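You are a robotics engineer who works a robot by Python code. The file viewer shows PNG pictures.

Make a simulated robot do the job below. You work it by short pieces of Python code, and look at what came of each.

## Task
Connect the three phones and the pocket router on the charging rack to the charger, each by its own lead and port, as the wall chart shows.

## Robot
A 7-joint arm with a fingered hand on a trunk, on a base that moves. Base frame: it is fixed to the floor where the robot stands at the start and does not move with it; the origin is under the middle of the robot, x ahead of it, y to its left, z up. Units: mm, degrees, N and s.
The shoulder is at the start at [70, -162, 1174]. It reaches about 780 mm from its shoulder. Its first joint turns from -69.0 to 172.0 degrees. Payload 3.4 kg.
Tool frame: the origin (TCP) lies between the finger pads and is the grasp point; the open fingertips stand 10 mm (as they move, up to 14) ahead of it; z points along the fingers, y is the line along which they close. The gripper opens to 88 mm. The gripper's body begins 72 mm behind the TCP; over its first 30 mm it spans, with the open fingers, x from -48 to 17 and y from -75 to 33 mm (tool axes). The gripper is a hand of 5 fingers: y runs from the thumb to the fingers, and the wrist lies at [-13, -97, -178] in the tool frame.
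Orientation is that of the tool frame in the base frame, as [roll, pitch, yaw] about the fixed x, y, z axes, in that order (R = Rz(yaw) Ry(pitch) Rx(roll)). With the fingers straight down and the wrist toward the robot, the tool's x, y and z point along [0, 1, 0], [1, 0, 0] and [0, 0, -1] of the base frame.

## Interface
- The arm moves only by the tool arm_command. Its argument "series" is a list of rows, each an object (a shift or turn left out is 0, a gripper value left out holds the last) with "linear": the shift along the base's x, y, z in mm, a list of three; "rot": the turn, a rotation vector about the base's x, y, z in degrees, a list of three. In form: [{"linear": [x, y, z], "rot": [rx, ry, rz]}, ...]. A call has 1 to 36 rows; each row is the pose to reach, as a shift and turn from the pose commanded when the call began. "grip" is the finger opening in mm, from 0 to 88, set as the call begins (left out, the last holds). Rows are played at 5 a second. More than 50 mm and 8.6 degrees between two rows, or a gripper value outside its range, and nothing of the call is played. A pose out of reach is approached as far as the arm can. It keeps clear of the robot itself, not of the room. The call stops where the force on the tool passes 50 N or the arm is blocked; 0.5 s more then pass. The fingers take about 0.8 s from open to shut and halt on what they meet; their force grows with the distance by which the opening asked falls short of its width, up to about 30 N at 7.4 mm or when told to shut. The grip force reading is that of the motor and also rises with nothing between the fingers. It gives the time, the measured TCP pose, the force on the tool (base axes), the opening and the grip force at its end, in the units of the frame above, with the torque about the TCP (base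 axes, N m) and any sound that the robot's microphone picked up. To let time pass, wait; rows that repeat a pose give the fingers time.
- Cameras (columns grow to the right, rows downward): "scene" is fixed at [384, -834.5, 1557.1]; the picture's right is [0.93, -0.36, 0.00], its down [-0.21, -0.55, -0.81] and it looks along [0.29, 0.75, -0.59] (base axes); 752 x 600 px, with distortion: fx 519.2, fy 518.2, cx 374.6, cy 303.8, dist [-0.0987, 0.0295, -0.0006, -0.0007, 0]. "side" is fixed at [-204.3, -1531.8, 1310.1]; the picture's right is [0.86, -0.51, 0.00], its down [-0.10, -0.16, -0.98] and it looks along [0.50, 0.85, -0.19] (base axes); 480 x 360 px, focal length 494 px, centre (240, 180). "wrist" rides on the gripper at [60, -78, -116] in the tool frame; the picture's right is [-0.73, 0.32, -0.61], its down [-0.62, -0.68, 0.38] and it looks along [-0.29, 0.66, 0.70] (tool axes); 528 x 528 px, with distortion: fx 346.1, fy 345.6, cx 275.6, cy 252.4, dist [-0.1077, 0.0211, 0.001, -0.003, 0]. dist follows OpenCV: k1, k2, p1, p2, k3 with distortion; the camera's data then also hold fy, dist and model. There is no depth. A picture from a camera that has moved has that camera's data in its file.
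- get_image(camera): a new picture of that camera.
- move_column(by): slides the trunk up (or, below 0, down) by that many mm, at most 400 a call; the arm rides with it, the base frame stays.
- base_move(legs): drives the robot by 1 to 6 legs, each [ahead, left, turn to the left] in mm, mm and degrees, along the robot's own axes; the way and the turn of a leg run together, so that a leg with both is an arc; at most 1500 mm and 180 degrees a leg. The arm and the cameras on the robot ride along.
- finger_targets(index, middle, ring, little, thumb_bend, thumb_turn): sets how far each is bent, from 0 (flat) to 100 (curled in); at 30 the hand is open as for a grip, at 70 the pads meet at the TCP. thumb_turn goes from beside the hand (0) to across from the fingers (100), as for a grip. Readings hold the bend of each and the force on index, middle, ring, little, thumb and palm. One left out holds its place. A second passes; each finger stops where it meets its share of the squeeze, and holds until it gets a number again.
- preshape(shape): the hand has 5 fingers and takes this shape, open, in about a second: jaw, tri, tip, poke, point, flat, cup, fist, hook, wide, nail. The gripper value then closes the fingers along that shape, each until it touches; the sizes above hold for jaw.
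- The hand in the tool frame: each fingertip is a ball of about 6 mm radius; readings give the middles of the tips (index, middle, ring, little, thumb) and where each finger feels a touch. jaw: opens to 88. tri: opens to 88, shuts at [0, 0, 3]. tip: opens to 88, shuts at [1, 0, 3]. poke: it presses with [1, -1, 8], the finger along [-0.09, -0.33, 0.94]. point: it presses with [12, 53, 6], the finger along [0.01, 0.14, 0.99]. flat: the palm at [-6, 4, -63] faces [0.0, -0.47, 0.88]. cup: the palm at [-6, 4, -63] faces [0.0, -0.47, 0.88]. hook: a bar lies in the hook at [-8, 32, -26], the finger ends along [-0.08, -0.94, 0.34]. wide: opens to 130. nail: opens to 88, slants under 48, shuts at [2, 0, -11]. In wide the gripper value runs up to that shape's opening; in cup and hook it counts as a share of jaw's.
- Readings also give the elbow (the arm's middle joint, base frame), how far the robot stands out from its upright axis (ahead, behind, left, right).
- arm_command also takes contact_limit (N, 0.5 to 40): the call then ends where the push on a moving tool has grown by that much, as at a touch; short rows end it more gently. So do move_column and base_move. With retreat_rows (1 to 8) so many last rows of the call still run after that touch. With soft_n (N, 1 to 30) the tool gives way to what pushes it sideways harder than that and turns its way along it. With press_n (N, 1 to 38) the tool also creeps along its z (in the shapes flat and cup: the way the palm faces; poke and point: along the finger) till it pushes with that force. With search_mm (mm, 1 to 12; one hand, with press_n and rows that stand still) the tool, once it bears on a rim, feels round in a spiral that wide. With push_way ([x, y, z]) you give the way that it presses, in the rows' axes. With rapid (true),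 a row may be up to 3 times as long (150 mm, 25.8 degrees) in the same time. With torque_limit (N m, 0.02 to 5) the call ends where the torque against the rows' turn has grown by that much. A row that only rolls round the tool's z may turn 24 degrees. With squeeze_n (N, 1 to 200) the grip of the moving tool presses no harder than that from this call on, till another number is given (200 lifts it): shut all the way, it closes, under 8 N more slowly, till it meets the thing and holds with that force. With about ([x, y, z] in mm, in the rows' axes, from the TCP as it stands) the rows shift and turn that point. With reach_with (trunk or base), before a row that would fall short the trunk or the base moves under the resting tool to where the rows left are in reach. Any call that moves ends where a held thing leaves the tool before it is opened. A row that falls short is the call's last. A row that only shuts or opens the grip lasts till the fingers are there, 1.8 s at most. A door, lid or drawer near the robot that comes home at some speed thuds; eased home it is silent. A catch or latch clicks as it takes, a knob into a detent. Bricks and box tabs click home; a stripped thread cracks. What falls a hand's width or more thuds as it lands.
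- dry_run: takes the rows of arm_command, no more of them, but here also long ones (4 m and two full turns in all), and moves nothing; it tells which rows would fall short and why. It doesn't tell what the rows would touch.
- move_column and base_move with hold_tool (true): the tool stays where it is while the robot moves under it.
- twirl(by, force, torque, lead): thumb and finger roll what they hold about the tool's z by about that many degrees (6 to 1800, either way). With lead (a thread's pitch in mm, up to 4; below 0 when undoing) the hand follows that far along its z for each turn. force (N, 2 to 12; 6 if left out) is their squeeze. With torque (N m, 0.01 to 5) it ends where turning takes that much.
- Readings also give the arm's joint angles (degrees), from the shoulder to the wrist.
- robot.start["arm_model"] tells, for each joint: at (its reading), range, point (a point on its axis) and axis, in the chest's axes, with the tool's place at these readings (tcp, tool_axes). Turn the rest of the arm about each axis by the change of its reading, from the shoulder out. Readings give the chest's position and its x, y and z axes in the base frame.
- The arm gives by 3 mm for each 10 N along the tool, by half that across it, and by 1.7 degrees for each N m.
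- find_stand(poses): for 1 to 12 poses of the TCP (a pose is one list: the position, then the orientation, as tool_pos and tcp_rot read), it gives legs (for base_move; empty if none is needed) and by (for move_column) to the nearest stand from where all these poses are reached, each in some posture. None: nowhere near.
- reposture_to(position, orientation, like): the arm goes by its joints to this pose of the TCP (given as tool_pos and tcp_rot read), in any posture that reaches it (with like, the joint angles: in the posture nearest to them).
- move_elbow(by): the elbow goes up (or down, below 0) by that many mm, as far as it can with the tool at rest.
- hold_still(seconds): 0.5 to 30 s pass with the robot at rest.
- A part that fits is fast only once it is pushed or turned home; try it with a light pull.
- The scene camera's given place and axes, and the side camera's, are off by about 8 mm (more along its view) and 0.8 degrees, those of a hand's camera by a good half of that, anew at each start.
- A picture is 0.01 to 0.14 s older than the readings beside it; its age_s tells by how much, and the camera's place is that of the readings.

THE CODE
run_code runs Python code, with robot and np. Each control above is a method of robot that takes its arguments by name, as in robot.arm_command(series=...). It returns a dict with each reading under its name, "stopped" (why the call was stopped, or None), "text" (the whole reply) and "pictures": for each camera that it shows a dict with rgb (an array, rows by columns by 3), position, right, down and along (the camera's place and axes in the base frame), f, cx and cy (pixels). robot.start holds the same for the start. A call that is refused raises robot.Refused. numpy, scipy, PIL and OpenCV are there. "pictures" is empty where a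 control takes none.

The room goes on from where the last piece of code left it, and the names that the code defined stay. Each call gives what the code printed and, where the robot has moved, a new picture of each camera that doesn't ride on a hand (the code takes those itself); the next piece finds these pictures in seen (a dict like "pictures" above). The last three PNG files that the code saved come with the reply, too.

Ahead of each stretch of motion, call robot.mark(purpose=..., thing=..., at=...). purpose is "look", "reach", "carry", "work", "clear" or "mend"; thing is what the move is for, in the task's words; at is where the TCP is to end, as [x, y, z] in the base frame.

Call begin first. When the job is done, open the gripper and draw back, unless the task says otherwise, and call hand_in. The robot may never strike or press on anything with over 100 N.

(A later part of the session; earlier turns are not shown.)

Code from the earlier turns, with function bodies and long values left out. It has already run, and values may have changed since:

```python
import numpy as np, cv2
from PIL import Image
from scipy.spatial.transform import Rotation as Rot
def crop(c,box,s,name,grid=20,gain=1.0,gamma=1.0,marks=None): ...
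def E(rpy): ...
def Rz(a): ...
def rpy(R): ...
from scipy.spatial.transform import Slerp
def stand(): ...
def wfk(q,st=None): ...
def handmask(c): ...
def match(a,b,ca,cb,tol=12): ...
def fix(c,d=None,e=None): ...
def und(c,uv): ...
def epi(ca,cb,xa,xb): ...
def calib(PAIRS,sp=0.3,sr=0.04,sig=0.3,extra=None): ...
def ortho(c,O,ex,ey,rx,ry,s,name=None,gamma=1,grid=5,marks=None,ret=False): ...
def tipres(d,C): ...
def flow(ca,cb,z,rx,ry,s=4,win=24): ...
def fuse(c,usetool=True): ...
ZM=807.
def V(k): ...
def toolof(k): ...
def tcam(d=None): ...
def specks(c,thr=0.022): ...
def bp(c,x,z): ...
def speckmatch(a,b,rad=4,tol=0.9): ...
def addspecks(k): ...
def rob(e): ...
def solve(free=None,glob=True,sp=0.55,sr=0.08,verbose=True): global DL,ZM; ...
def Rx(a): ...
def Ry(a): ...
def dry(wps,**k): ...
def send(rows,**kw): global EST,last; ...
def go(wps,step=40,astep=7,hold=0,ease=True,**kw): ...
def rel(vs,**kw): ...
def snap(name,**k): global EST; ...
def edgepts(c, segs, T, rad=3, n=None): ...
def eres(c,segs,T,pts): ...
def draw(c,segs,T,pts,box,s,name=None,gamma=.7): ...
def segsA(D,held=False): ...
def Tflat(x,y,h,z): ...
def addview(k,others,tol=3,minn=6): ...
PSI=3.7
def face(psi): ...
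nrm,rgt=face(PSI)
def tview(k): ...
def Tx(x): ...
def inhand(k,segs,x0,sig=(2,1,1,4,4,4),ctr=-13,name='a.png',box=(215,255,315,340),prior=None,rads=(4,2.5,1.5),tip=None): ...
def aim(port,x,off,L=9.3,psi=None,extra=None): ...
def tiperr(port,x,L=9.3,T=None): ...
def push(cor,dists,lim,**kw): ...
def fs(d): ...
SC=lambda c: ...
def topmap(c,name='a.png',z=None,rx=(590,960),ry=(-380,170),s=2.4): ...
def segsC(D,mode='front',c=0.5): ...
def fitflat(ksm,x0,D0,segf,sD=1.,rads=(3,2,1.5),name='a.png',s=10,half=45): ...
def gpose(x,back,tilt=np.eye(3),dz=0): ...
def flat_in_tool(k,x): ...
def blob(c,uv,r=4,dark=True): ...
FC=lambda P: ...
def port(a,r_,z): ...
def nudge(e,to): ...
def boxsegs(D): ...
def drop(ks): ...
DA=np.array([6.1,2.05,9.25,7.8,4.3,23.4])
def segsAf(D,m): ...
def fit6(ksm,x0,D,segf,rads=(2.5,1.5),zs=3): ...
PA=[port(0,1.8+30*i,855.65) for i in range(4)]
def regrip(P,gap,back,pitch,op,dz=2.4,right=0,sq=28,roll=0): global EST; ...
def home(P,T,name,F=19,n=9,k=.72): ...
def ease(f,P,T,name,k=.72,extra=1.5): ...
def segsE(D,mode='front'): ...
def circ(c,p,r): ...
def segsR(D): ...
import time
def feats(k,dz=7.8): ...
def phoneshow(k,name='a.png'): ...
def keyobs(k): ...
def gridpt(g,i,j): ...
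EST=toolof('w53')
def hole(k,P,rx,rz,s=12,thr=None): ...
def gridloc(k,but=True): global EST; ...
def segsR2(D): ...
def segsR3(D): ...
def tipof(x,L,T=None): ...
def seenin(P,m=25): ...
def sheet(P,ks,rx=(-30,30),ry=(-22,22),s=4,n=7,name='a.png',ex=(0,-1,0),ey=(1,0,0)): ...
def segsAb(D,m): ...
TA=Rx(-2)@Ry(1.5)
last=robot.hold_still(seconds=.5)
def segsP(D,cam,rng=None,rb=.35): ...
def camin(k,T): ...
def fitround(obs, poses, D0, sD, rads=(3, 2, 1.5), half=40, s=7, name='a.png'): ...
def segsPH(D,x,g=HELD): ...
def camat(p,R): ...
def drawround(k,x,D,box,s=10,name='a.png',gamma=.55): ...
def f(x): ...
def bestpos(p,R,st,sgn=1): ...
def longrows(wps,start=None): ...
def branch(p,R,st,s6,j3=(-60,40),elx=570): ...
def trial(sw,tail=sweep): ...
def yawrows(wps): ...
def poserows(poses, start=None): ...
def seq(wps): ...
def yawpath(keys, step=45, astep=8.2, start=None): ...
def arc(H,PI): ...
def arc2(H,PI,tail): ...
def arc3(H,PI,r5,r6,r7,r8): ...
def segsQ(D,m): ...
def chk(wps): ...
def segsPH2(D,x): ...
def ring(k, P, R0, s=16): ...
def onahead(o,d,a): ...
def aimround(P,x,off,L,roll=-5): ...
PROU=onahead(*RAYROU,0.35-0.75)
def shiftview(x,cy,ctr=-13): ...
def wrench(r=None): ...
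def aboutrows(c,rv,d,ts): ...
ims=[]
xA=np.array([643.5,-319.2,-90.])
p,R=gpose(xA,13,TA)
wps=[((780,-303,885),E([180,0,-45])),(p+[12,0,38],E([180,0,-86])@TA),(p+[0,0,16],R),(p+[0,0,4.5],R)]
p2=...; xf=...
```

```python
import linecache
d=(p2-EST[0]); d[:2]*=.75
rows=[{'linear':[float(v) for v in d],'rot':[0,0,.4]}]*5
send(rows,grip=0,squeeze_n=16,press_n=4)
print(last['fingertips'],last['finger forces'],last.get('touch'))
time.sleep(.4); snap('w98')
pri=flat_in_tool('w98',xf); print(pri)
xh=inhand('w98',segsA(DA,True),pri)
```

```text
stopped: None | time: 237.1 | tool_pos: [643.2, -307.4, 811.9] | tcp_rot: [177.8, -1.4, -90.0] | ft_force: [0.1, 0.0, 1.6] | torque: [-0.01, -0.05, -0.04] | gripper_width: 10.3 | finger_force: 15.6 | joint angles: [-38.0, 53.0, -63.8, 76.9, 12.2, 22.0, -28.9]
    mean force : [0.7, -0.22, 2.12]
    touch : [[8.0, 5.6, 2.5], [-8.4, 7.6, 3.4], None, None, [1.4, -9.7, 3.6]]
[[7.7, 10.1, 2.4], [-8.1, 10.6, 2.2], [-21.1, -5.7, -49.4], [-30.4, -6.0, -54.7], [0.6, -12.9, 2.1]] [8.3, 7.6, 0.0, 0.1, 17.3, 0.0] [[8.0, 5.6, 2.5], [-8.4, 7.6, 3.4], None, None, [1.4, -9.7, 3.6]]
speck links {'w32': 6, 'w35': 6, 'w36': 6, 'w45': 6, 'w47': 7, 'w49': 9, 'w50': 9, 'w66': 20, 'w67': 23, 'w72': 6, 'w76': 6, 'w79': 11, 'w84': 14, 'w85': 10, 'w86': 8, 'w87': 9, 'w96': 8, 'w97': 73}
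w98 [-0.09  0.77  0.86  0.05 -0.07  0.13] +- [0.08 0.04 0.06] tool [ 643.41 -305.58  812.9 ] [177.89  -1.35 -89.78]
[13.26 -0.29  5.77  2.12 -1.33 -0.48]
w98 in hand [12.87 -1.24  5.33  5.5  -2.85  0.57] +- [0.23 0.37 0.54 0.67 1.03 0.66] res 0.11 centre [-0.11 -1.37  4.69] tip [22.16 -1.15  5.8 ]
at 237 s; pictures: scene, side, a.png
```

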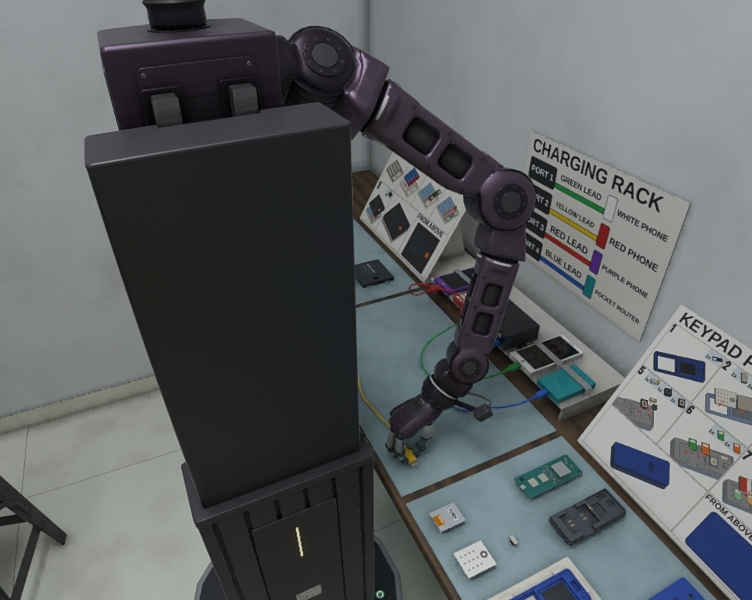

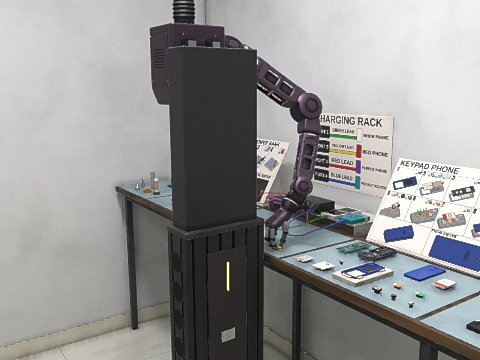

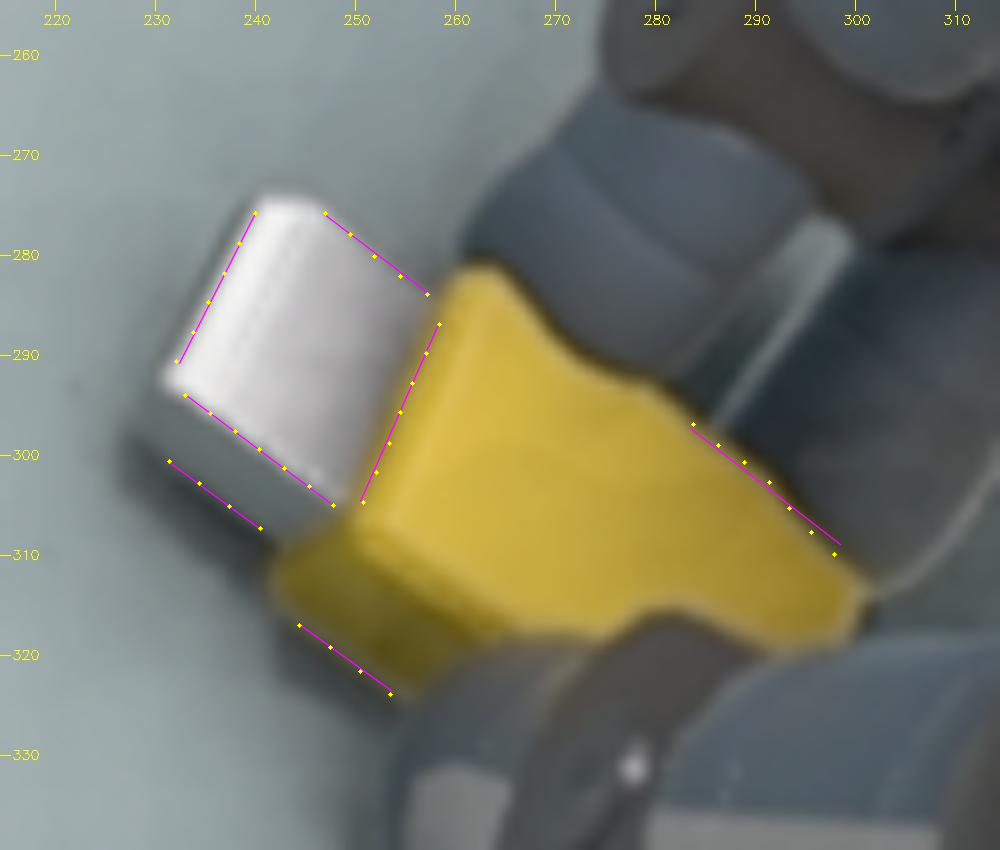

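```python
pt,Rt=aim(PA[1],xh,12); print(pt,rpy(Rt))
p0,R0=EST
Rm=lambda y:Rz(y-PSI)@Rt
wps=[(p0+[2,1,28],R0),([765,-256,882],Rm(-60)),([838,-150,894],Rm(-24)),(pt-10*nrm+3*rgt+[0,0,28],Rm(1)),(pt-2*nrm+[0,0,11],Rt),(pt+[0,0,1],Rt)]
d=dry(wps)
if 'every row is in reach' in d['text']:
    robot.mark(purpose='carry',thing='yellow lead, charger plug to port 2',at=[float(v) for v in pt+12*nrm])
    go(wps,step=33,hold=1)
    print(last['fingertips'],last['finger forces'],last.get('touch'))
    time.sleep(.3); snap('w99')
    xh=inhand('w99',segsA(DA,True),xh); e=tiperr(PA[1],xh)
    crop(V('w99'),(0,0,528,528),2,'b.png',gamma=.7)
    ortho(V('w99'),PA[1]+[0,0,4.3],rgt,nrm,(-50,50),(-70,6),10,'c.png',gamma=.7)
```

```text
[881.47 -81.89 860.45] [174.46  -2.78   4.54]
16 rows: every row is in reach
stopped: None | time: 240.7 | tool_pos: [880.8, -82.4, 859.5] | tcp_rot: [174.4, -2.8, 4.6] | ft_force: [-0.1, 0.2, 1.1] | torque: [0.0, 0.0, -0.01] | gripper_width: 8.2 | finger_force: 15.6 | joint angles: [23.3, 68.5, -95.6, 70.1, -91.0, 60.8, 5.2]
    touch : [[7.6, 5.8, 3.4], [-6.4, 6.2, 2.7], None, None, [1.3, -9.9, 2.3]]
[[8.2, 9.2, 3.2], [-6.0, 9.5, 2.6], [-21.0, -3.6, -55.0], [-30.6, -4.1, -59.0], [0.7, -12.8, 2.9]] [8.1, 8.5, 0.0, 0.0, 16.6, 0.0] [[7.6, 5.8, 3.4], [-6.4, 6.2, 2.7], None, None, [1.3, -9.9, 2.3]]
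speck links {'w8': 13, 'w9': 13, 'w10': 7, 'w15': 17, 'w28': 11, 'w29': 12, 'w32': 9, 'w35': 15, 'w36': 17, 'w37': 16, 'w38': 17, 'w39': 12, 'w40': 9, 'w41': 6, 'w44': 6, 'w65': 11, 'w68': 6, 'w75': 6, 'w76': 7, 'w84': 9, 'w97': 7, 'w98': 8}
w99 [-0.67 -0.54  0.36 -0.02 -0.03 -0.03] +- [0.05 0.08 0.14] tool [880.39 -81.71 860.56] [174.39  -2.91   4.56]
w99 in hand [14.11 -1.79  5.06  3.74 -2.78  0.07] +- [0.25 0.41 0.6  0.82 1.17 0.77] res 0.21 centre [ 1.13 -1.81  4.43] tip [23.4  -1.78  5.51]
tip: ahead -11.84 right -0.92 up 0.45 plug rpy vs port [-1.86  0.15 -0.52]
at 241 s; pictures: scene, side, a.png, b.png, c.png
```

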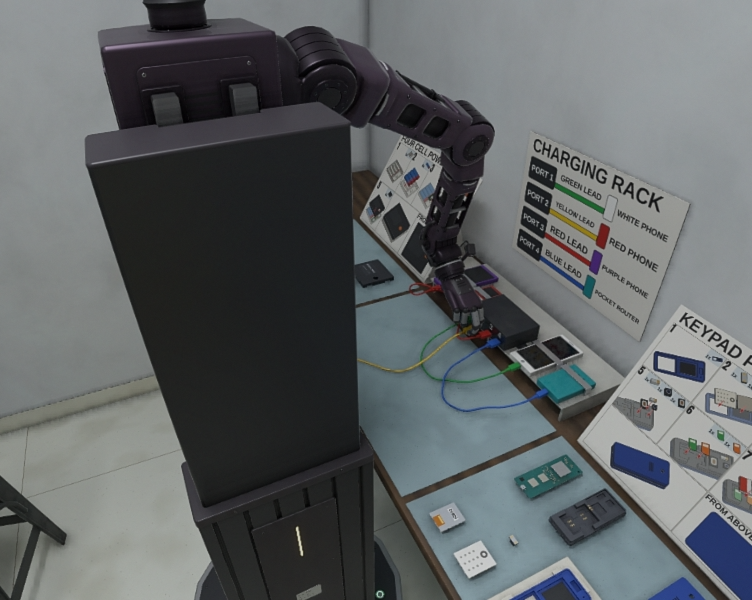

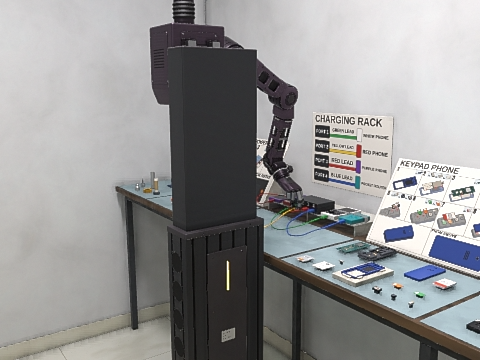

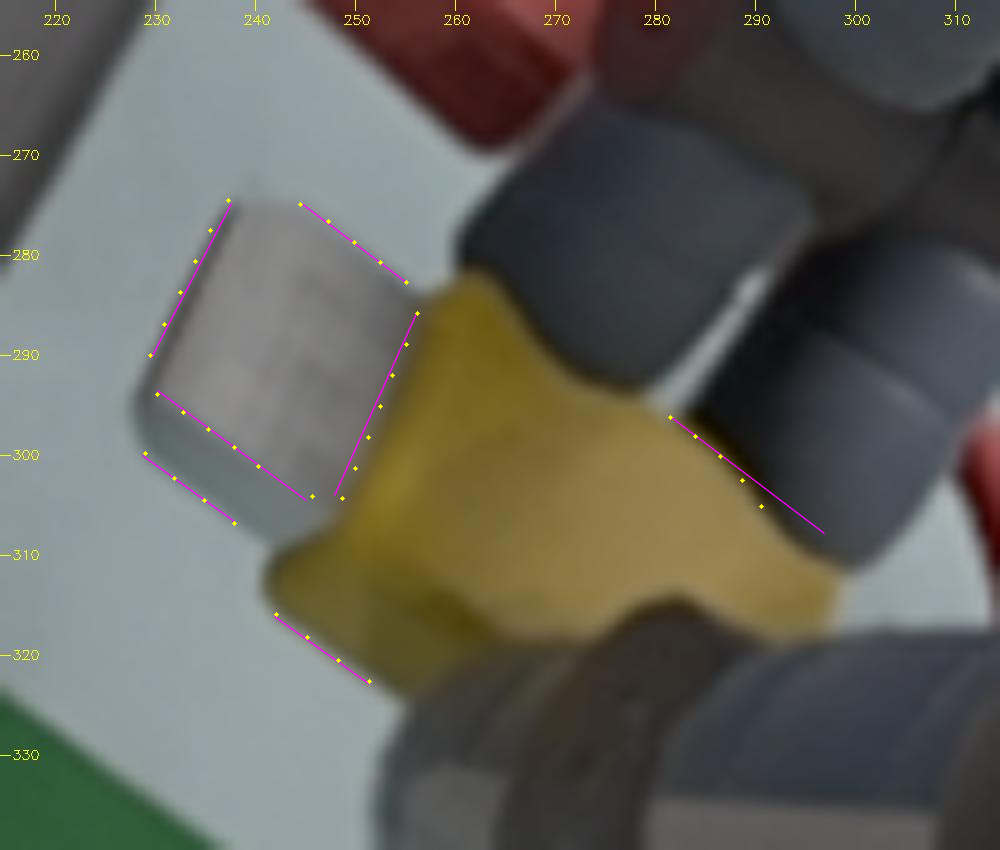

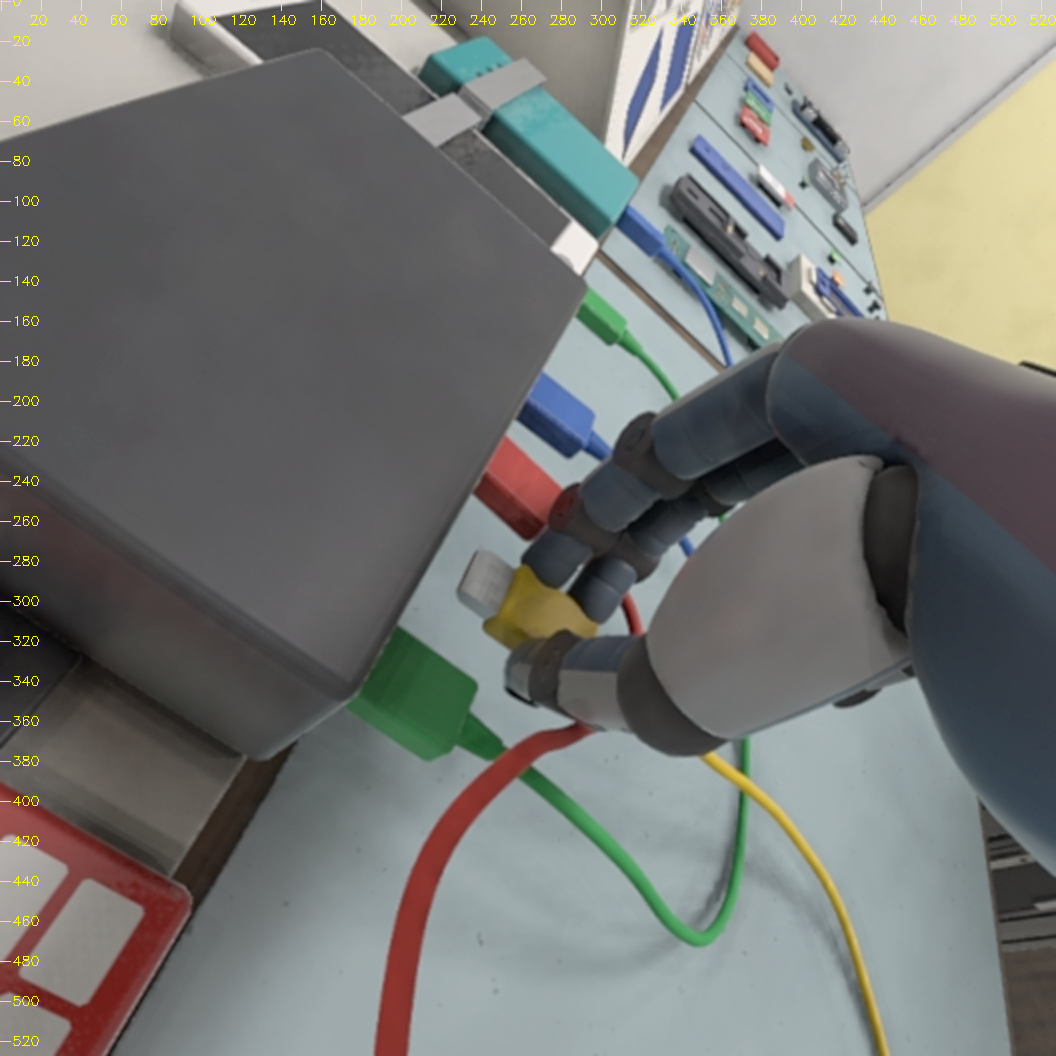

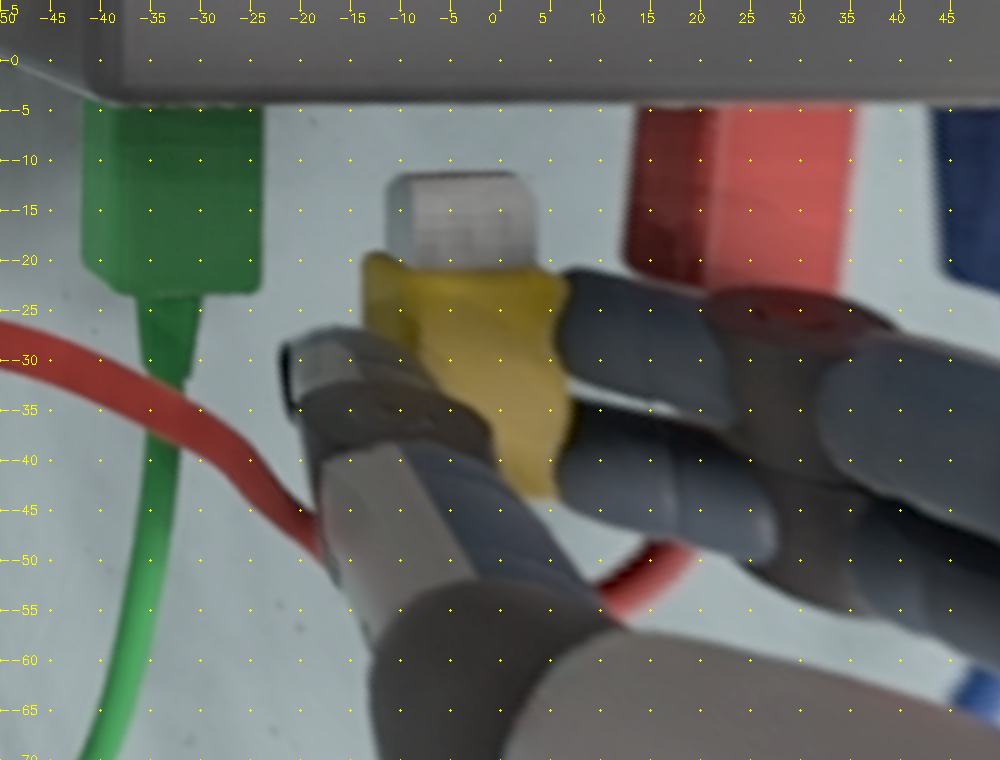

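```python
sg=segsA(DA,True); sg[5]=((-11,DA[3]-.35,-DA[4]+.35),(-14,DA[3]-.35,-DA[4]+.35)); SGA=sg
xh=inhand('w99',SGA,xh,prior=[14.1,-1.85,4.9,4,-1.8,0.1],sig=(2,.3,1,4,2,2),name=None); tiperr(PA[1],xh)
pt,Rt=aim(PA[1],xh,2.0); print(pt-EST[0],rpy(Rt))
go([(pt,Rt)],step=4,astep=1.5,hold=1)
time.sleep(.3); snap('w100')
print(last['fingertips'],last['finger forces'],last.get('touch'))
x=inhand('w100',SGA,xh,sig=(2,.3,1,4,2,2)); e=tiperr(PA[1],x); tiperr(PA[1],xh)
ortho(V('w100'),PA[1]+[0,0,4.3],rgt,nrm,(-45,45),(-50,6),11,'b.png',gamma=.7);
```

```text
w99 in hand [14.27 -2.08  4.61  4.06 -2.78 -0.55] +- [0.18 0.28 0.42 0.75 1.04 0.67] res 0.24 centre [ 1.29 -1.95  3.98] tip [23.56 -2.17  5.06]
tip: ahead -11.71 right -1.35 up 0.87 plug rpy vs port [-1.57  0.09 -1.14]
[ 9.73 -0.36 -0.87] [175.96  -2.81   3.35]
stopped: None | time: 242.0 | tool_pos: [890.0, -82.8, 858.6] | tcp_rot: [175.7, -2.6, 3.4] | ft_force: [-0.3, 0.6, 0.1] | torque: [0.01, 0.0, 0.02] | gripper_width: 8.1 | finger_force: 16.2 | joint angles: [22.3, 68.9, -95.0, 68.0, -89.0, 59.0, 2.6]
    touch : [[7.9, 7.0, 3.3], [-6.5, 7.0, 3.0], None, None, [-0.5, -10.8, 3.3]]
speck links {'w8': 17, 'w9': 13, 'w10': 8, 'w15': 14, 'w28': 11, 'w29': 12, 'w32': 9, 'w35': 15, 'w36': 16, 'w37': 17, 'w38': 18, 'w39': 14, 'w40': 11, 'w41': 9, 'w42': 6, 'w44': 7, 'w65': 12, 'w84': 7, 'w97': 6, 'w98': 6, 'w99': 31}
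w100 [-0.64  0.31  0.62 -0.06 -0.03  0.06] +- [0.06 0.08 0.13] tool [890.01 -82.38 859.31] [175.63  -2.72   3.52]
[[8.2, 9.2, 3.2], [-6.5, 9.9, 3.9], [-21.0, -3.6, -55.0], [-30.6, -4.1, -59.0], [-0.2, -13.7, 2.0]] [8.7, 8.7, 0.0, 0.1, 17.0, 0.1] [[7.9, 7.0, 3.3], [-6.5, 7.0, 3.0], None, None, [-0.5, -10.8, 3.3]]
w100 in hand [13.9  -2.18  4.75  5.35 -1.96 -1.35] +- [0.2  0.28 0.42 0.81 1.14 0.72] res 0.11 centre [ 0.91 -1.87  4.3 ] tip [23.19 -2.4   5.06]
tip: ahead -2.50 right 0.03 up -0.46 plug rpy vs port [ 0.92  0.66 -1.02]
tip: ahead -2.13 right 0.26 up -0.43 plug rpy vs port [-0.33 -0.09 -0.16]
at 242 s; pictures: scene, side, a.png, b.png
```

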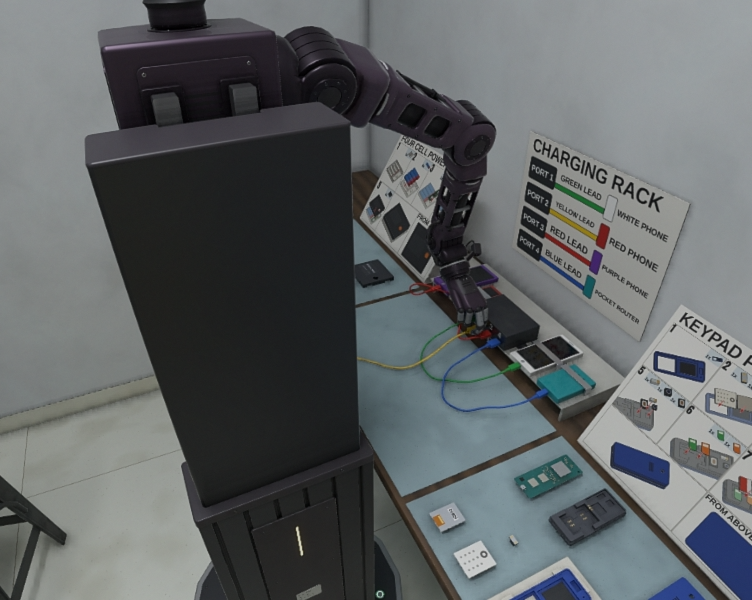

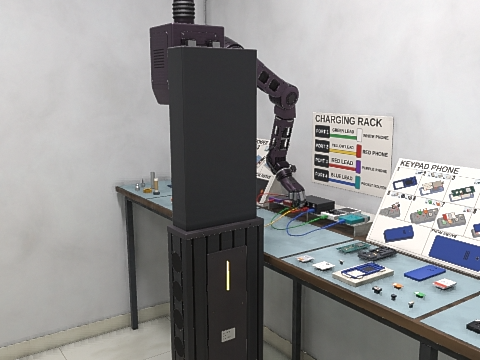

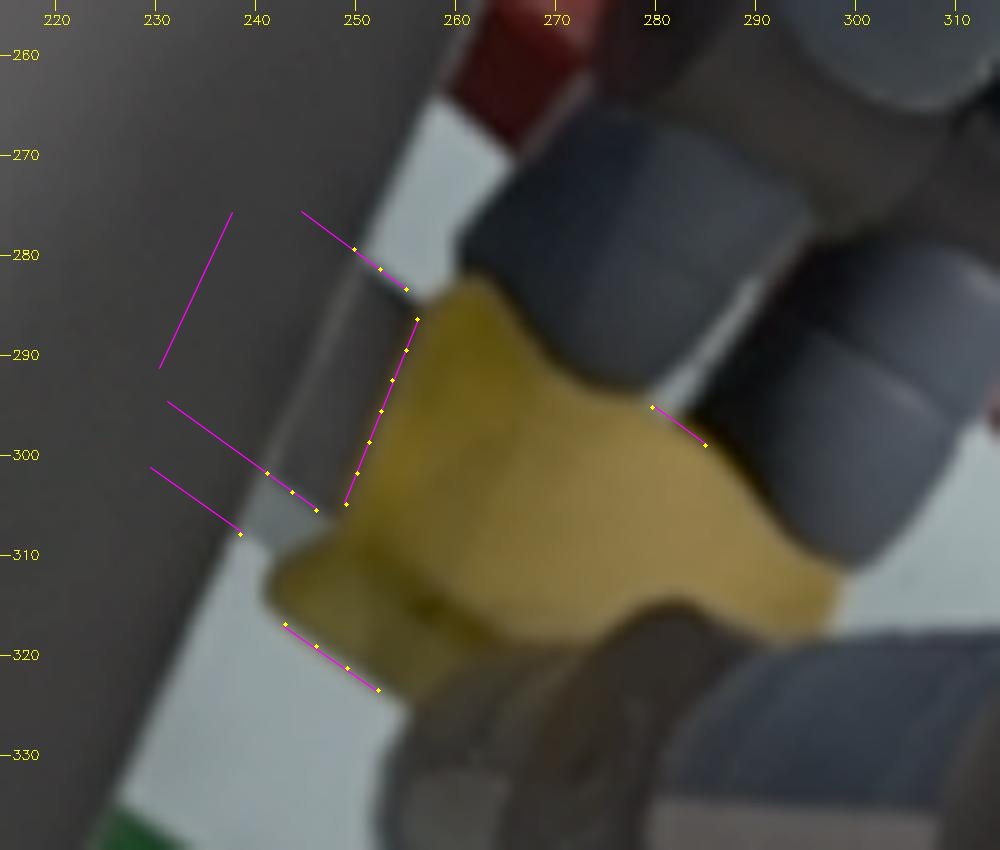

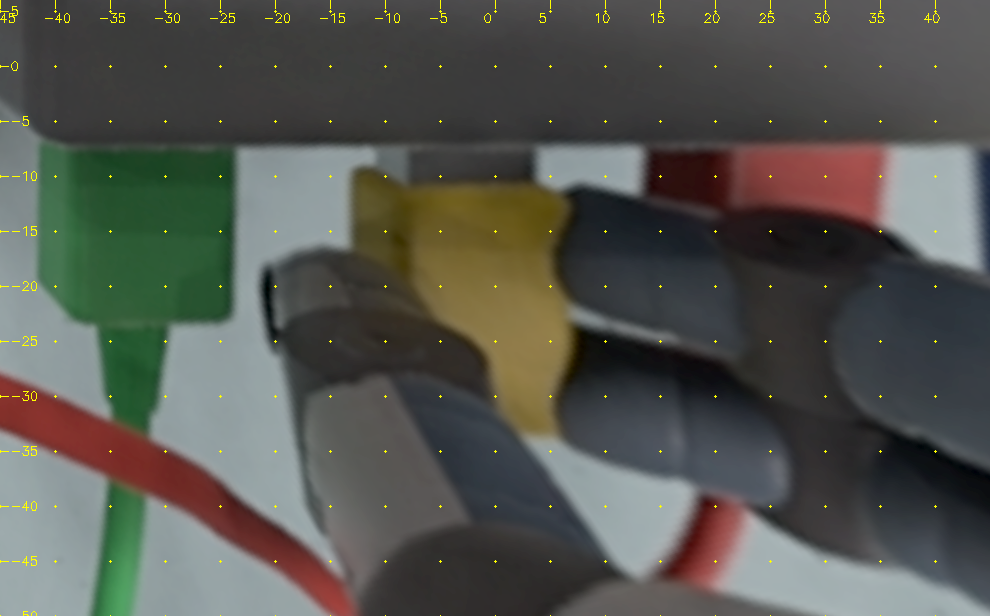

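```python
xh=(x+xh)/2
robot.mark(purpose='work',thing='yellow lead, charger plug into port 2',at=[float(v) for v in pt+11*nrm])
cor=-.45*rgt+np.array([0,0,.25])
rel([cor+d*nrm for d in (1.0,2.2,3.6,5.0,6.4,7.6,7.6)])
print(last['fingertips'],last['finger forces'],last.get('touch'))
time.sleep(.2); snap('w101'); e=tiperr(PA[1],xh)
ims=[ortho(V(k),PA[1]+[0,0,4.3],rgt,nrm,(-28,38),(-45,4),11,gamma=.7) for k in ('w100','w101')]; Image.fromarray(np.hstack(ims)).save('b.png')
```

```text
stopped: None | time: 243.5 | tool_pos: [896.4, -83.1, 860.1] | tcp_rot: [176.1, -2.7, 3.4] | ft_force: [-5.9, -1.5, 1.4] | torque: [-0.01, 0.02, -0.01] | gripper_width: 7.5 | finger_force: 15.9 | joint angles: [22.0, 68.8, -94.6, 66.2, -88.0, 58.8, 0.6]
    touch : [[8.1, 5.6, 2.9], [-7.1, 8.2, 4.5], None, None, [-1.1, -9.5, 3.1]]
[[8.2, 9.2, 3.2], [-6.5, 9.9, 3.9], [-21.0, -3.6, -55.0], [-30.6, -4.1, -59.0], [-0.7, -13.2, 3.9]] [8.1, 11.7, 0.0, 0.0, 17.5, 0.0] [[8.1, 5.6, 2.9], [-7.1, 8.2, 4.5], None, None, [-1.1, -9.5, 3.1]]
speck links {'w8': 15, 'w9': 10, 'w10': 8, 'w15': 12, 'w28': 9, 'w29': 10, 'w32': 9, 'w35': 16, 'w36': 15, 'w37': 14, 'w38': 15, 'w39': 13, 'w40': 11, 'w41': 8, 'w44': 7, 'w65': 11, 'w69': 6, 'w71': 6, 'w75': 7, 'w76': 6, 'w97': 8, 'w98': 8, 'w99': 24, 'w100': 29}
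w101 [-0.1   0.81 -0.04 -0.04  0.05  0.02] +- [0.05 0.07 0.13] tool [896.25 -81.31 859.94] [176.09  -2.64   3.46]
tip: ahead 3.97 right -0.54 up 0.17 plug rpy vs port [ 0.75  0.22 -0.54]
at 244 s; pictures: scene, side, b.png
```

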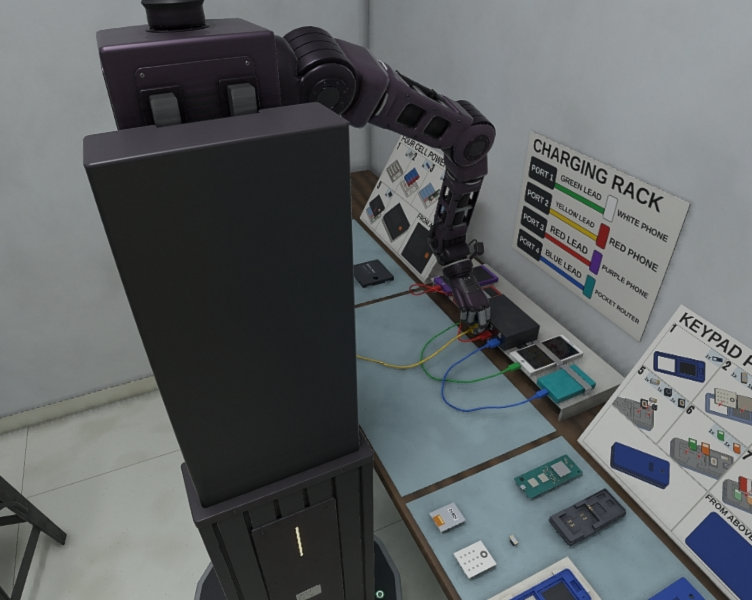

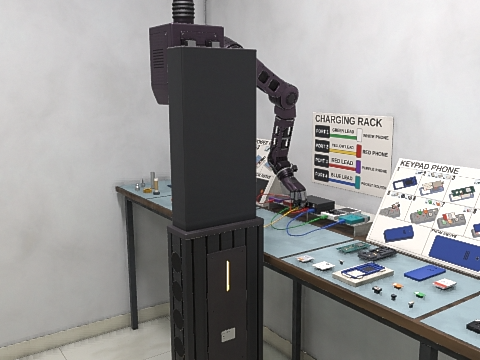

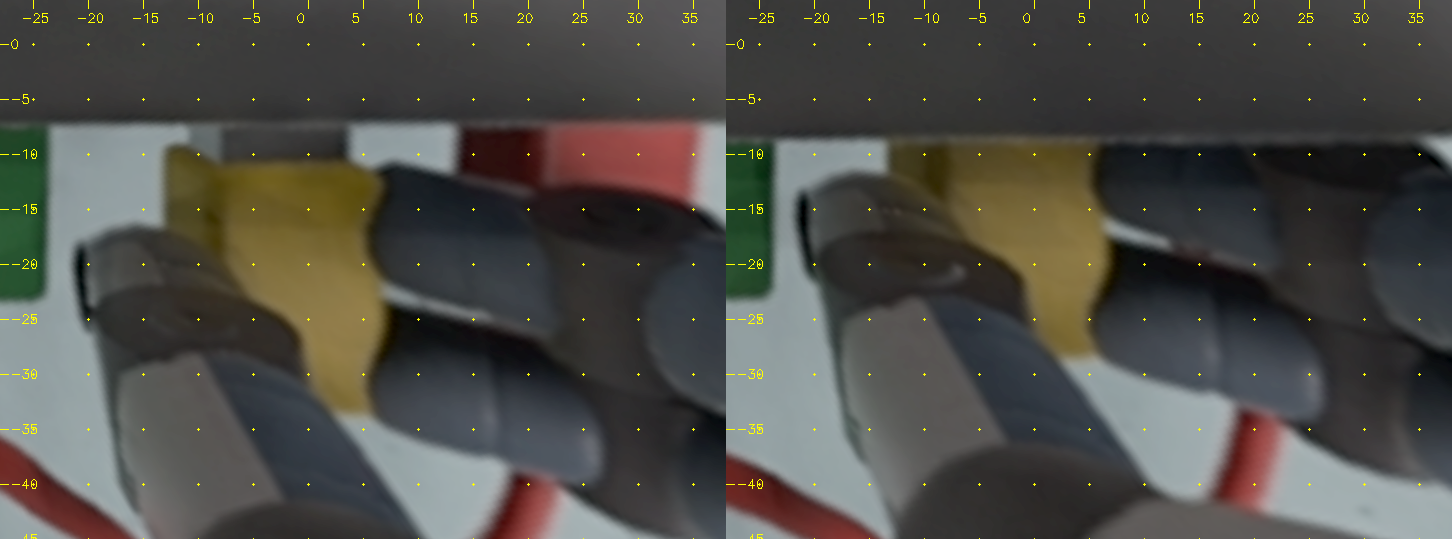

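```python
rel([d*nrm+[0,0,.2] for d in (1.2,2.4,2.4)])
print(last['fingertips'],last['finger forces'],last.get('touch'))
time.sleep(.2); snap('w102'); e=tiperr(PA[1],xh)
ims=[ortho(V(k),PA[1]+[0,0,4.3],rgt,nrm,(-28,38),(-45,4),11,gamma=.7) for k in ('w101','w102')]; Image.fromarray(np.hstack(ims)).save('b.png')
```

```text
stopped: None | time: 244.3 | tool_pos: [896.9, -83.5, 860.1] | tcp_rot: [176.1, -2.7, 3.5] | ft_force: [-7.3, -1.2, 1.4] | torque: [-0.02, 0.02, -0.02] | gripper_width: 7.5 | finger_force: 15.6 | joint angles: [21.9, 68.8, -94.6, 66.0, -87.8, 58.7, 0.3]
    touch : [[8.0, 5.6, 3.3], [-5.0, 7.7, 4.0], None, None, [-1.5, -10.4, 2.6]]
[[8.2, 9.2, 3.2], [-6.5, 9.9, 3.9], [-21.0, -3.6, -55.0], [-30.6, -4.1, -59.0], [-0.7, -13.2, 3.9]] [8.2, 11.9, 0.0, 0.0, 17.5, 0.0] [[8.0, 5.6, 3.3], [-5.0, 7.7, 4.0], None, None, [-1.5, -10.4, 2.6]]
speck links {'w8': 11, 'w9': 10, 'w10': 7, 'w15': 10, 'w28': 6, 'w29': 6, 'w32': 7, 'w35': 13, 'w36': 14, 'w37': 13, 'w38': 12, 'w39': 13, 'w40': 11, 'w41': 9, 'w44': 8, 'w65': 11, 'w68': 6, 'w69': 6, 'w71': 6, 'w75': 7, 'w84': 6, 'w99': 25, 'w100': 25, 'w101': 37}
w102 [-0.42  0.31 -0.07 -0.02  0.01 -0.04] +- [0.05 0.08 0.13] tool [896.8  -81.53 860.12] [176.06  -2.68   3.44]
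tip: ahead 4.51 right -0.27 up 0.36 plug rpy vs port [ 0.73  0.25 -0.53]
at 244 s; pictures: scene, side, b.png
```

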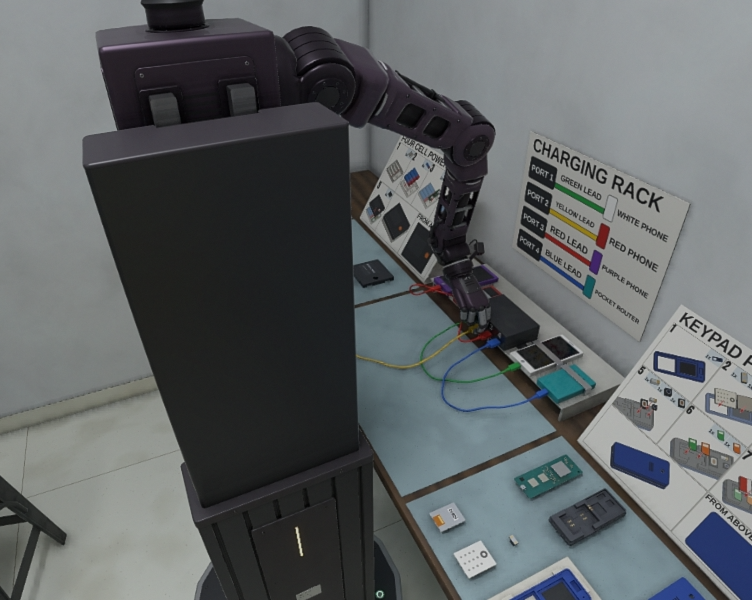

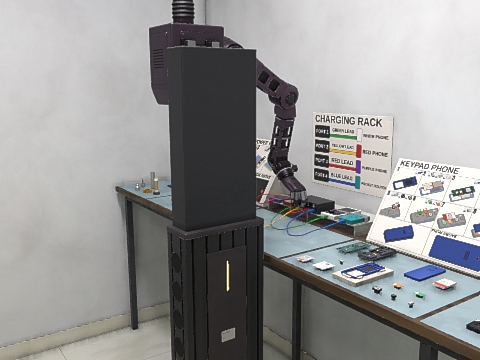

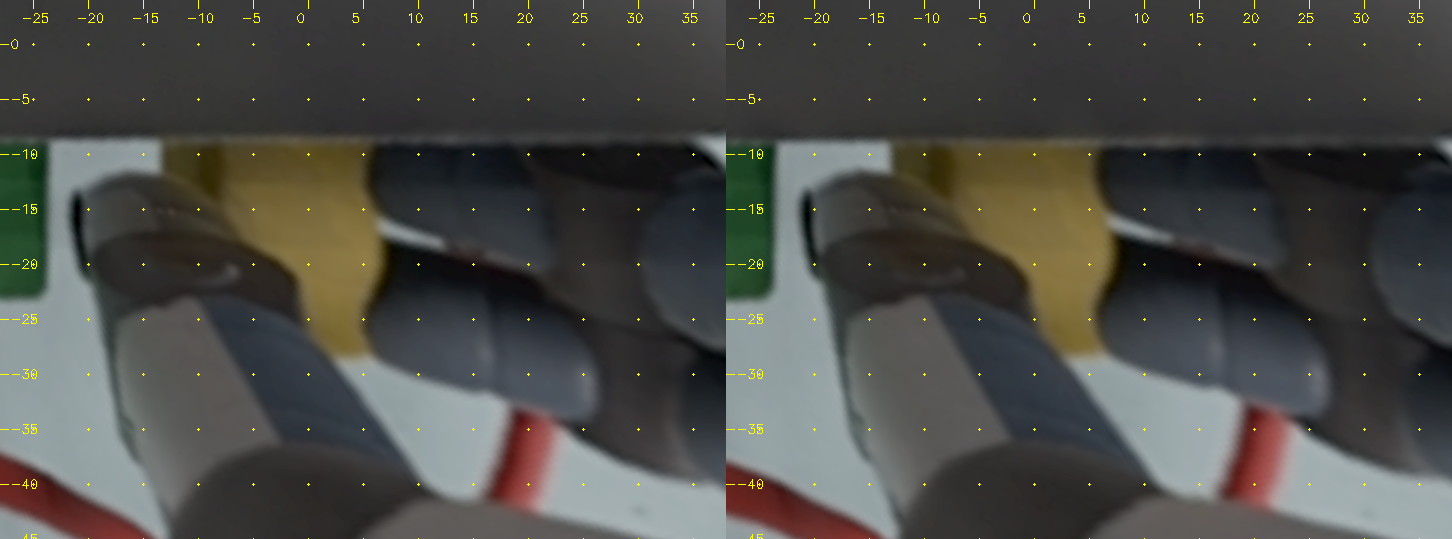

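```python
print(FC(EST[0])-FC(PA[1]))
c0=EST[0]+3.6*nrm
tgt=PA[1]-19.4*nrm-.3*rgt+[0,0,2.9]; R=E([180,0,PSI])@Rx(-2.5)@Ry(12)
rows=[{'linear':[float(v) for v in -3.2*nrm]}]+poserows([(EST[0]+(tgt-EST[0])*t,Slerp([0,1],Rot.from_matrix([EST[1],R]))(t).as_matrix()) for t in (.5,1)],start=(c0,EST[1]))
send(rows,grip=17.5); EST=(tgt,R)
print(last['fingertips'],last['finger forces'],last.get('touch'))
snap('w103',n=4); print(FC(EST[0])-FC(PA[1]))
ims=[ortho(V(k),PA[1]+[0,0,4.3],rgt,nrm,(-28,38),(-45,4),11,gamma=.7) for k in ('w102','w103')]; Image.fromarray(np.hstack(ims)).save('b.png')
```

```text
[-19.1    1.55   4.47]
stopped: None | time: 245.4 | tool_pos: [896.1, -79.2, 858.3] | tcp_rot: [177.2, -12.1, 4.3] | ft_force: [-2.1, -1.6, 3.3] | torque: [0.01, 0.02, -0.01] | gripper_width: 17.5 | finger_force: 0.0 | joint angles: [23.5, 68.6, -97.2, 72.6, -100.3, 58.3, 18.6]
    touch : [None, [-5.6, 21.1, 3.0], None, None, [-1.0, -22.2, -1.2]]
[[7.5, 12.8, 3.1], [-6.6, 13.0, 2.6], [-21.0, -3.6, -55.0], [-30.6, -4.1, -59.0], [-1.7, -15.6, 1.8]] [0.0, 2.8, 0.1, 0.1, 3.8, 0.0] [None, [-5.6, 21.1, 3.0], None, None, [-1.0, -22.2, -1.2]]
speck links {'w8': 8, 'w9': 7, 'w15': 12, 'w28': 9, 'w29': 9, 'w32': 7, 'w35': 10, 'w36': 7, 'w37': 12, 'w38': 14, 'w39': 6, 'w65': 7, 'w99': 20, 'w100': 18, 'w101': 15, 'w102': 14}
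w103 [ 0.35  0.14  0.2  -0.07 -0.01  0.04] +- [0.1  0.14 0.18] tool [896.69 -79.15 859.  ] [177.14 -12.1    4.42]
[-19.05  -0.84   3.35]
at 245 s; pictures: scene, side, b.png
```

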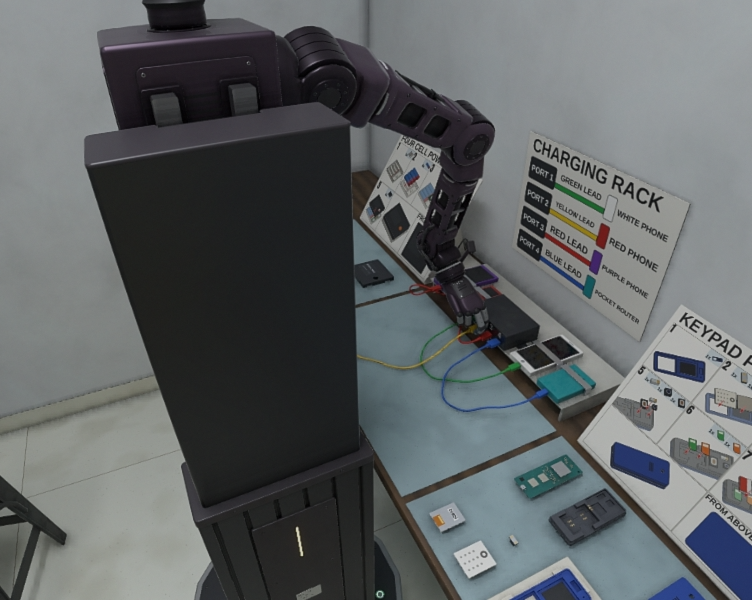

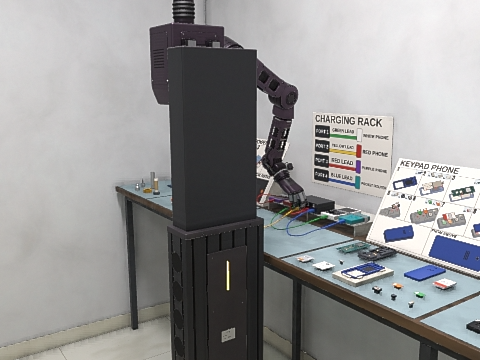

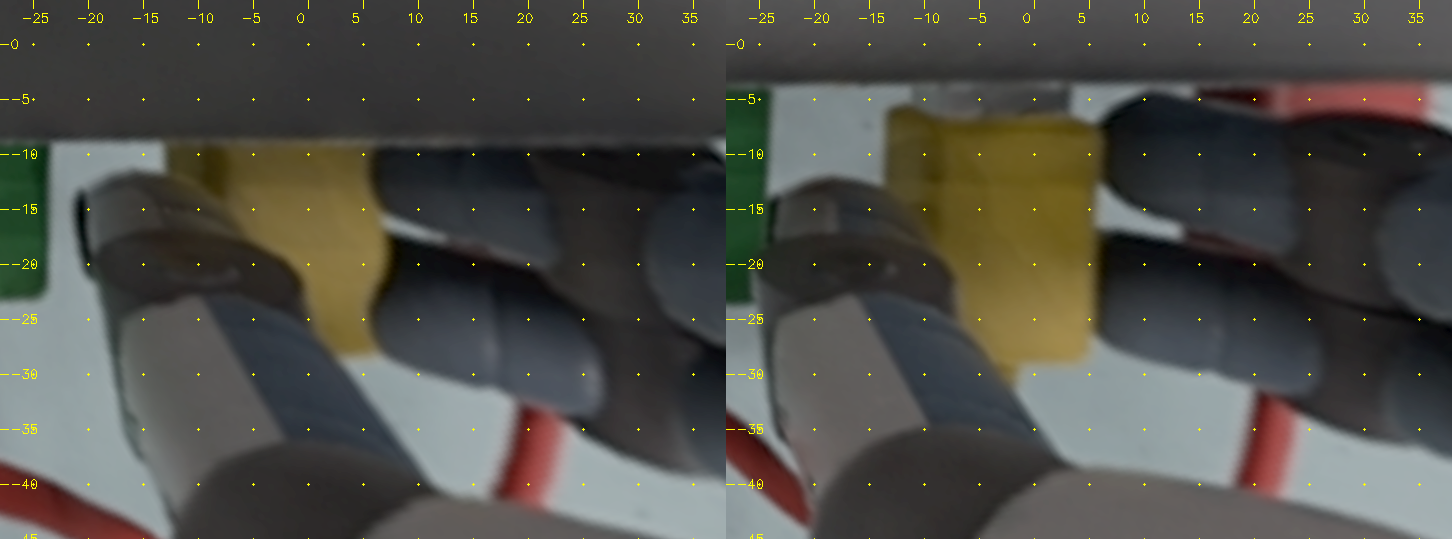

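```python
rel([-2.4*nrm+.3*rgt-[0,0,.3]])
send([{'linear':[0,0,0]}],grip=0,squeeze_n=28)
time.sleep(.4)
print(last['fingertips'],last['finger forces'],last.get('touch'))
snap('w104',n=4); print(FC(EST[0])-FC(PA[1]))
ims=[ortho(V(k),PA[1]+[0,0,4.3],rgt,nrm,(-28,38),(-45,4),11,gamma=.7) for k in ('w103','w104')]; Image.fromarray(np.hstack(ims)).save('b.png')
```

```text
stopped: None | time: 246.2 | tool_pos: [895.0, -80.7, 858.6] | tcp_rot: [177.3, -12.1, 4.5] | ft_force: [1.1, -2.2, 3.9] | torque: [-0.04, 0.02, 0.01] | gripper_width: 18.3 | finger_force: 0.0 | joint angles: [23.5, 68.7, -97.3, 73.2, -100.7, 58.4, 19.2]
    touch : [None, [-6.1, 21.7, 4.1], None, None, [0.0, -25.9, -0.8]]
stopped: None | time: 248.3 | tool_pos: [893.0, -81.4, 856.4] | tcp_rot: [177.3, -12.0, 4.4] | ft_force: [-1.2, 0.2, 0.7] | torque: [-0.02, -0.02, -0.01] | gripper_width: 6.4 | finger_force: 27.9 | joint angles: [23.4, 68.5, -97.3, 73.0, -100.6, 58.2, 19.1]
    mean force : [-0.19, -0.64, 1.43]
    touch : [[7.7, 6.7, 3.4], [-6.2, 5.7, 2.8], None, None, [0.0, -10.3, 2.5]]
[[6.9, 9.6, 4.6], [-5.9, 9.0, 3.7], [-21.0, -6.0, -54.4], [-30.1, -5.8, -57.5], [-0.2, -12.6, 2.1]] [12.7, 16.9, 0.0, 0.0, 27.6, 0.0] [[7.7, 6.7, 3.4], [-6.2, 5.7, 2.8], None, None, [0.0, -10.3, 2.5]]
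speck links {'w8': 9, 'w9': 7, 'w15': 12, 'w28': 9, 'w29': 9, 'w35': 9, 'w36': 9, 'w37': 13, 'w38': 15, 'w39': 7, 'w99': 15, 'w100': 13, 'w101': 15, 'w102': 12, 'w103': 20}
w104 [ 0.18 -0.78 -0.63 -0.03 -0.09 -0.1 ] +- [0.1  0.15 0.2 ] tool [893.39 -79.49 857.86] [177.14 -11.99   4.4 ]
[-22.36  -0.71   2.21]
at 248 s; pictures: scene, side, b.png
```

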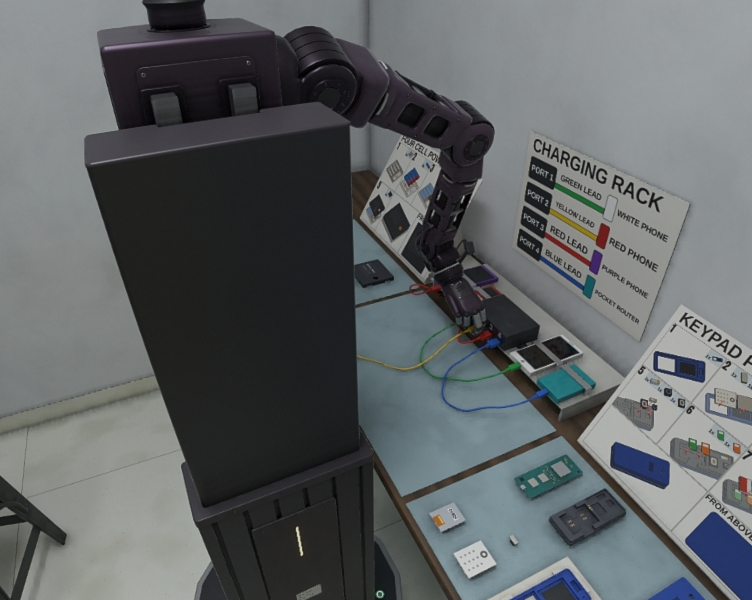

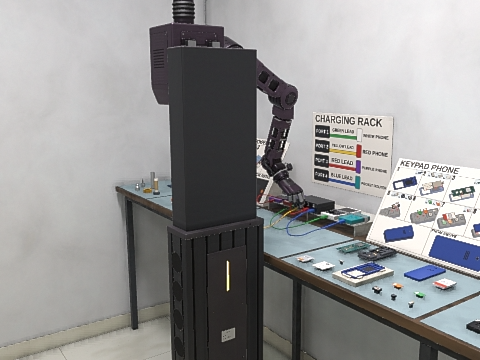

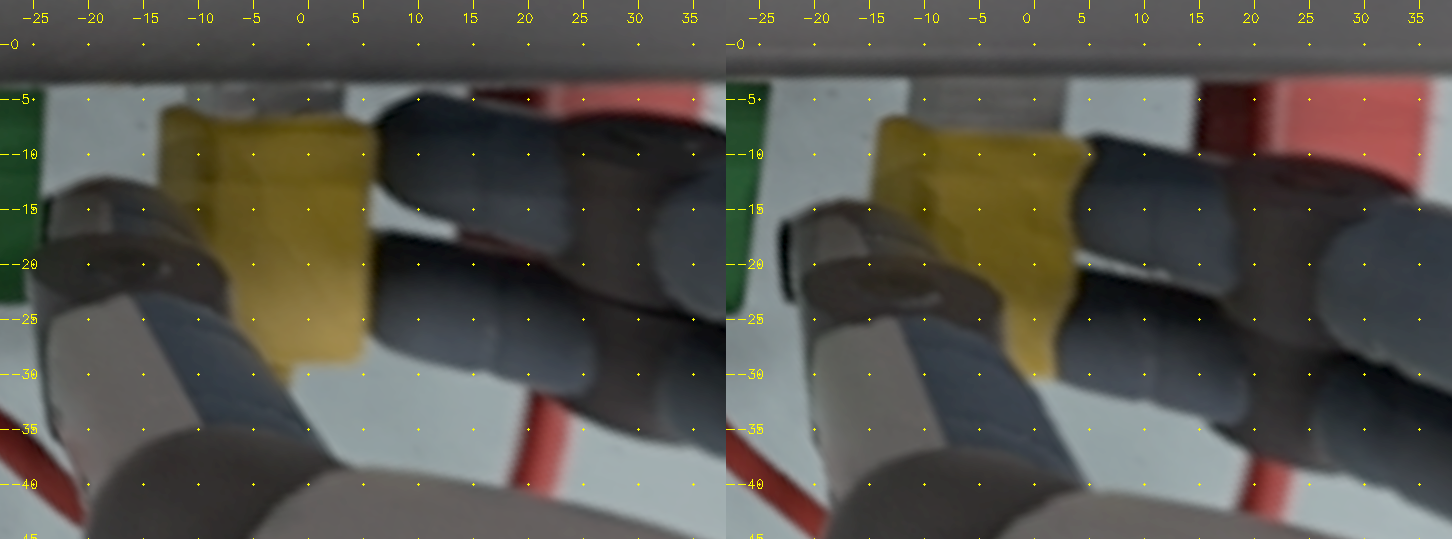

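```python
T=toolof('w104'); Rp=E([180,0,PSI-4]); pp=PA[1]-7.6*nrm-1.0*rgt-[0,0,.5]
pri=np.r_[T[1].T@(pp-T[0]),rpy(T[1].T@Rp)]; print(pri)
sg=[s for i,s in enumerate(SGA) if i not in (2,)]
sg=[((1,DA[0],-DA[1]),(4,DA[0],-DA[1])),((1,-DA[0],-DA[1]),(4,-DA[0],-DA[1])),((1,-DA[0],DA[1]),(4,-DA[0],DA[1])),SGA[3],SGA[4],SGA[5]]
x=inhand('w104',sg,pri,sig=(2,1,1,3,5,5)); tiperr(PA[1],x)
y=shiftview(x,-2.0); print(y); tiperr(PA[1],y)
for xx in (x,y):
    Tt=Tx(xx); print([ (FC(T[0]+T[1]@(Tt[0]+Tt[1]@[s,0,0]))-FC(PA[1])).round(2) for s in (7,0,-13,-23)])
```

```text
[ 13.88  -0.39   5.71   1.92 -12.17   4.19]
w104 in hand [12.94 -0.65  5.47  4.58 -7.72  3.97] +- [0.34 0.49 0.73 1.6  1.57 1.02] res 0.05 centre [ 0.08 -1.54  3.72] tip [22.13 -0.02  6.72]
tip: ahead 0.68 right -0.67 up 0.25 plug rpy vs port [2.61 4.44 3.63]
[13.22 -1.11  4.74  4.58 -7.72  3.97]
tip: ahead 0.81 right -1.17 up 1.00 plug rpy vs port [2.61 4.44 3.63]
[array([-1.61, -0.82,  0.07]), array([-8.57, -1.26, -0.47]), array([-21.51,  -2.08,  -1.48]), array([-31.46,  -2.71,  -2.25])]
[array([-1.48, -1.32,  0.82]), array([-8.45, -1.76,  0.28]), array([-21.38,  -2.58,  -0.73]), array([-31.33,  -3.21,  -1.51])]
at 248 s; pictures: a.png
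```

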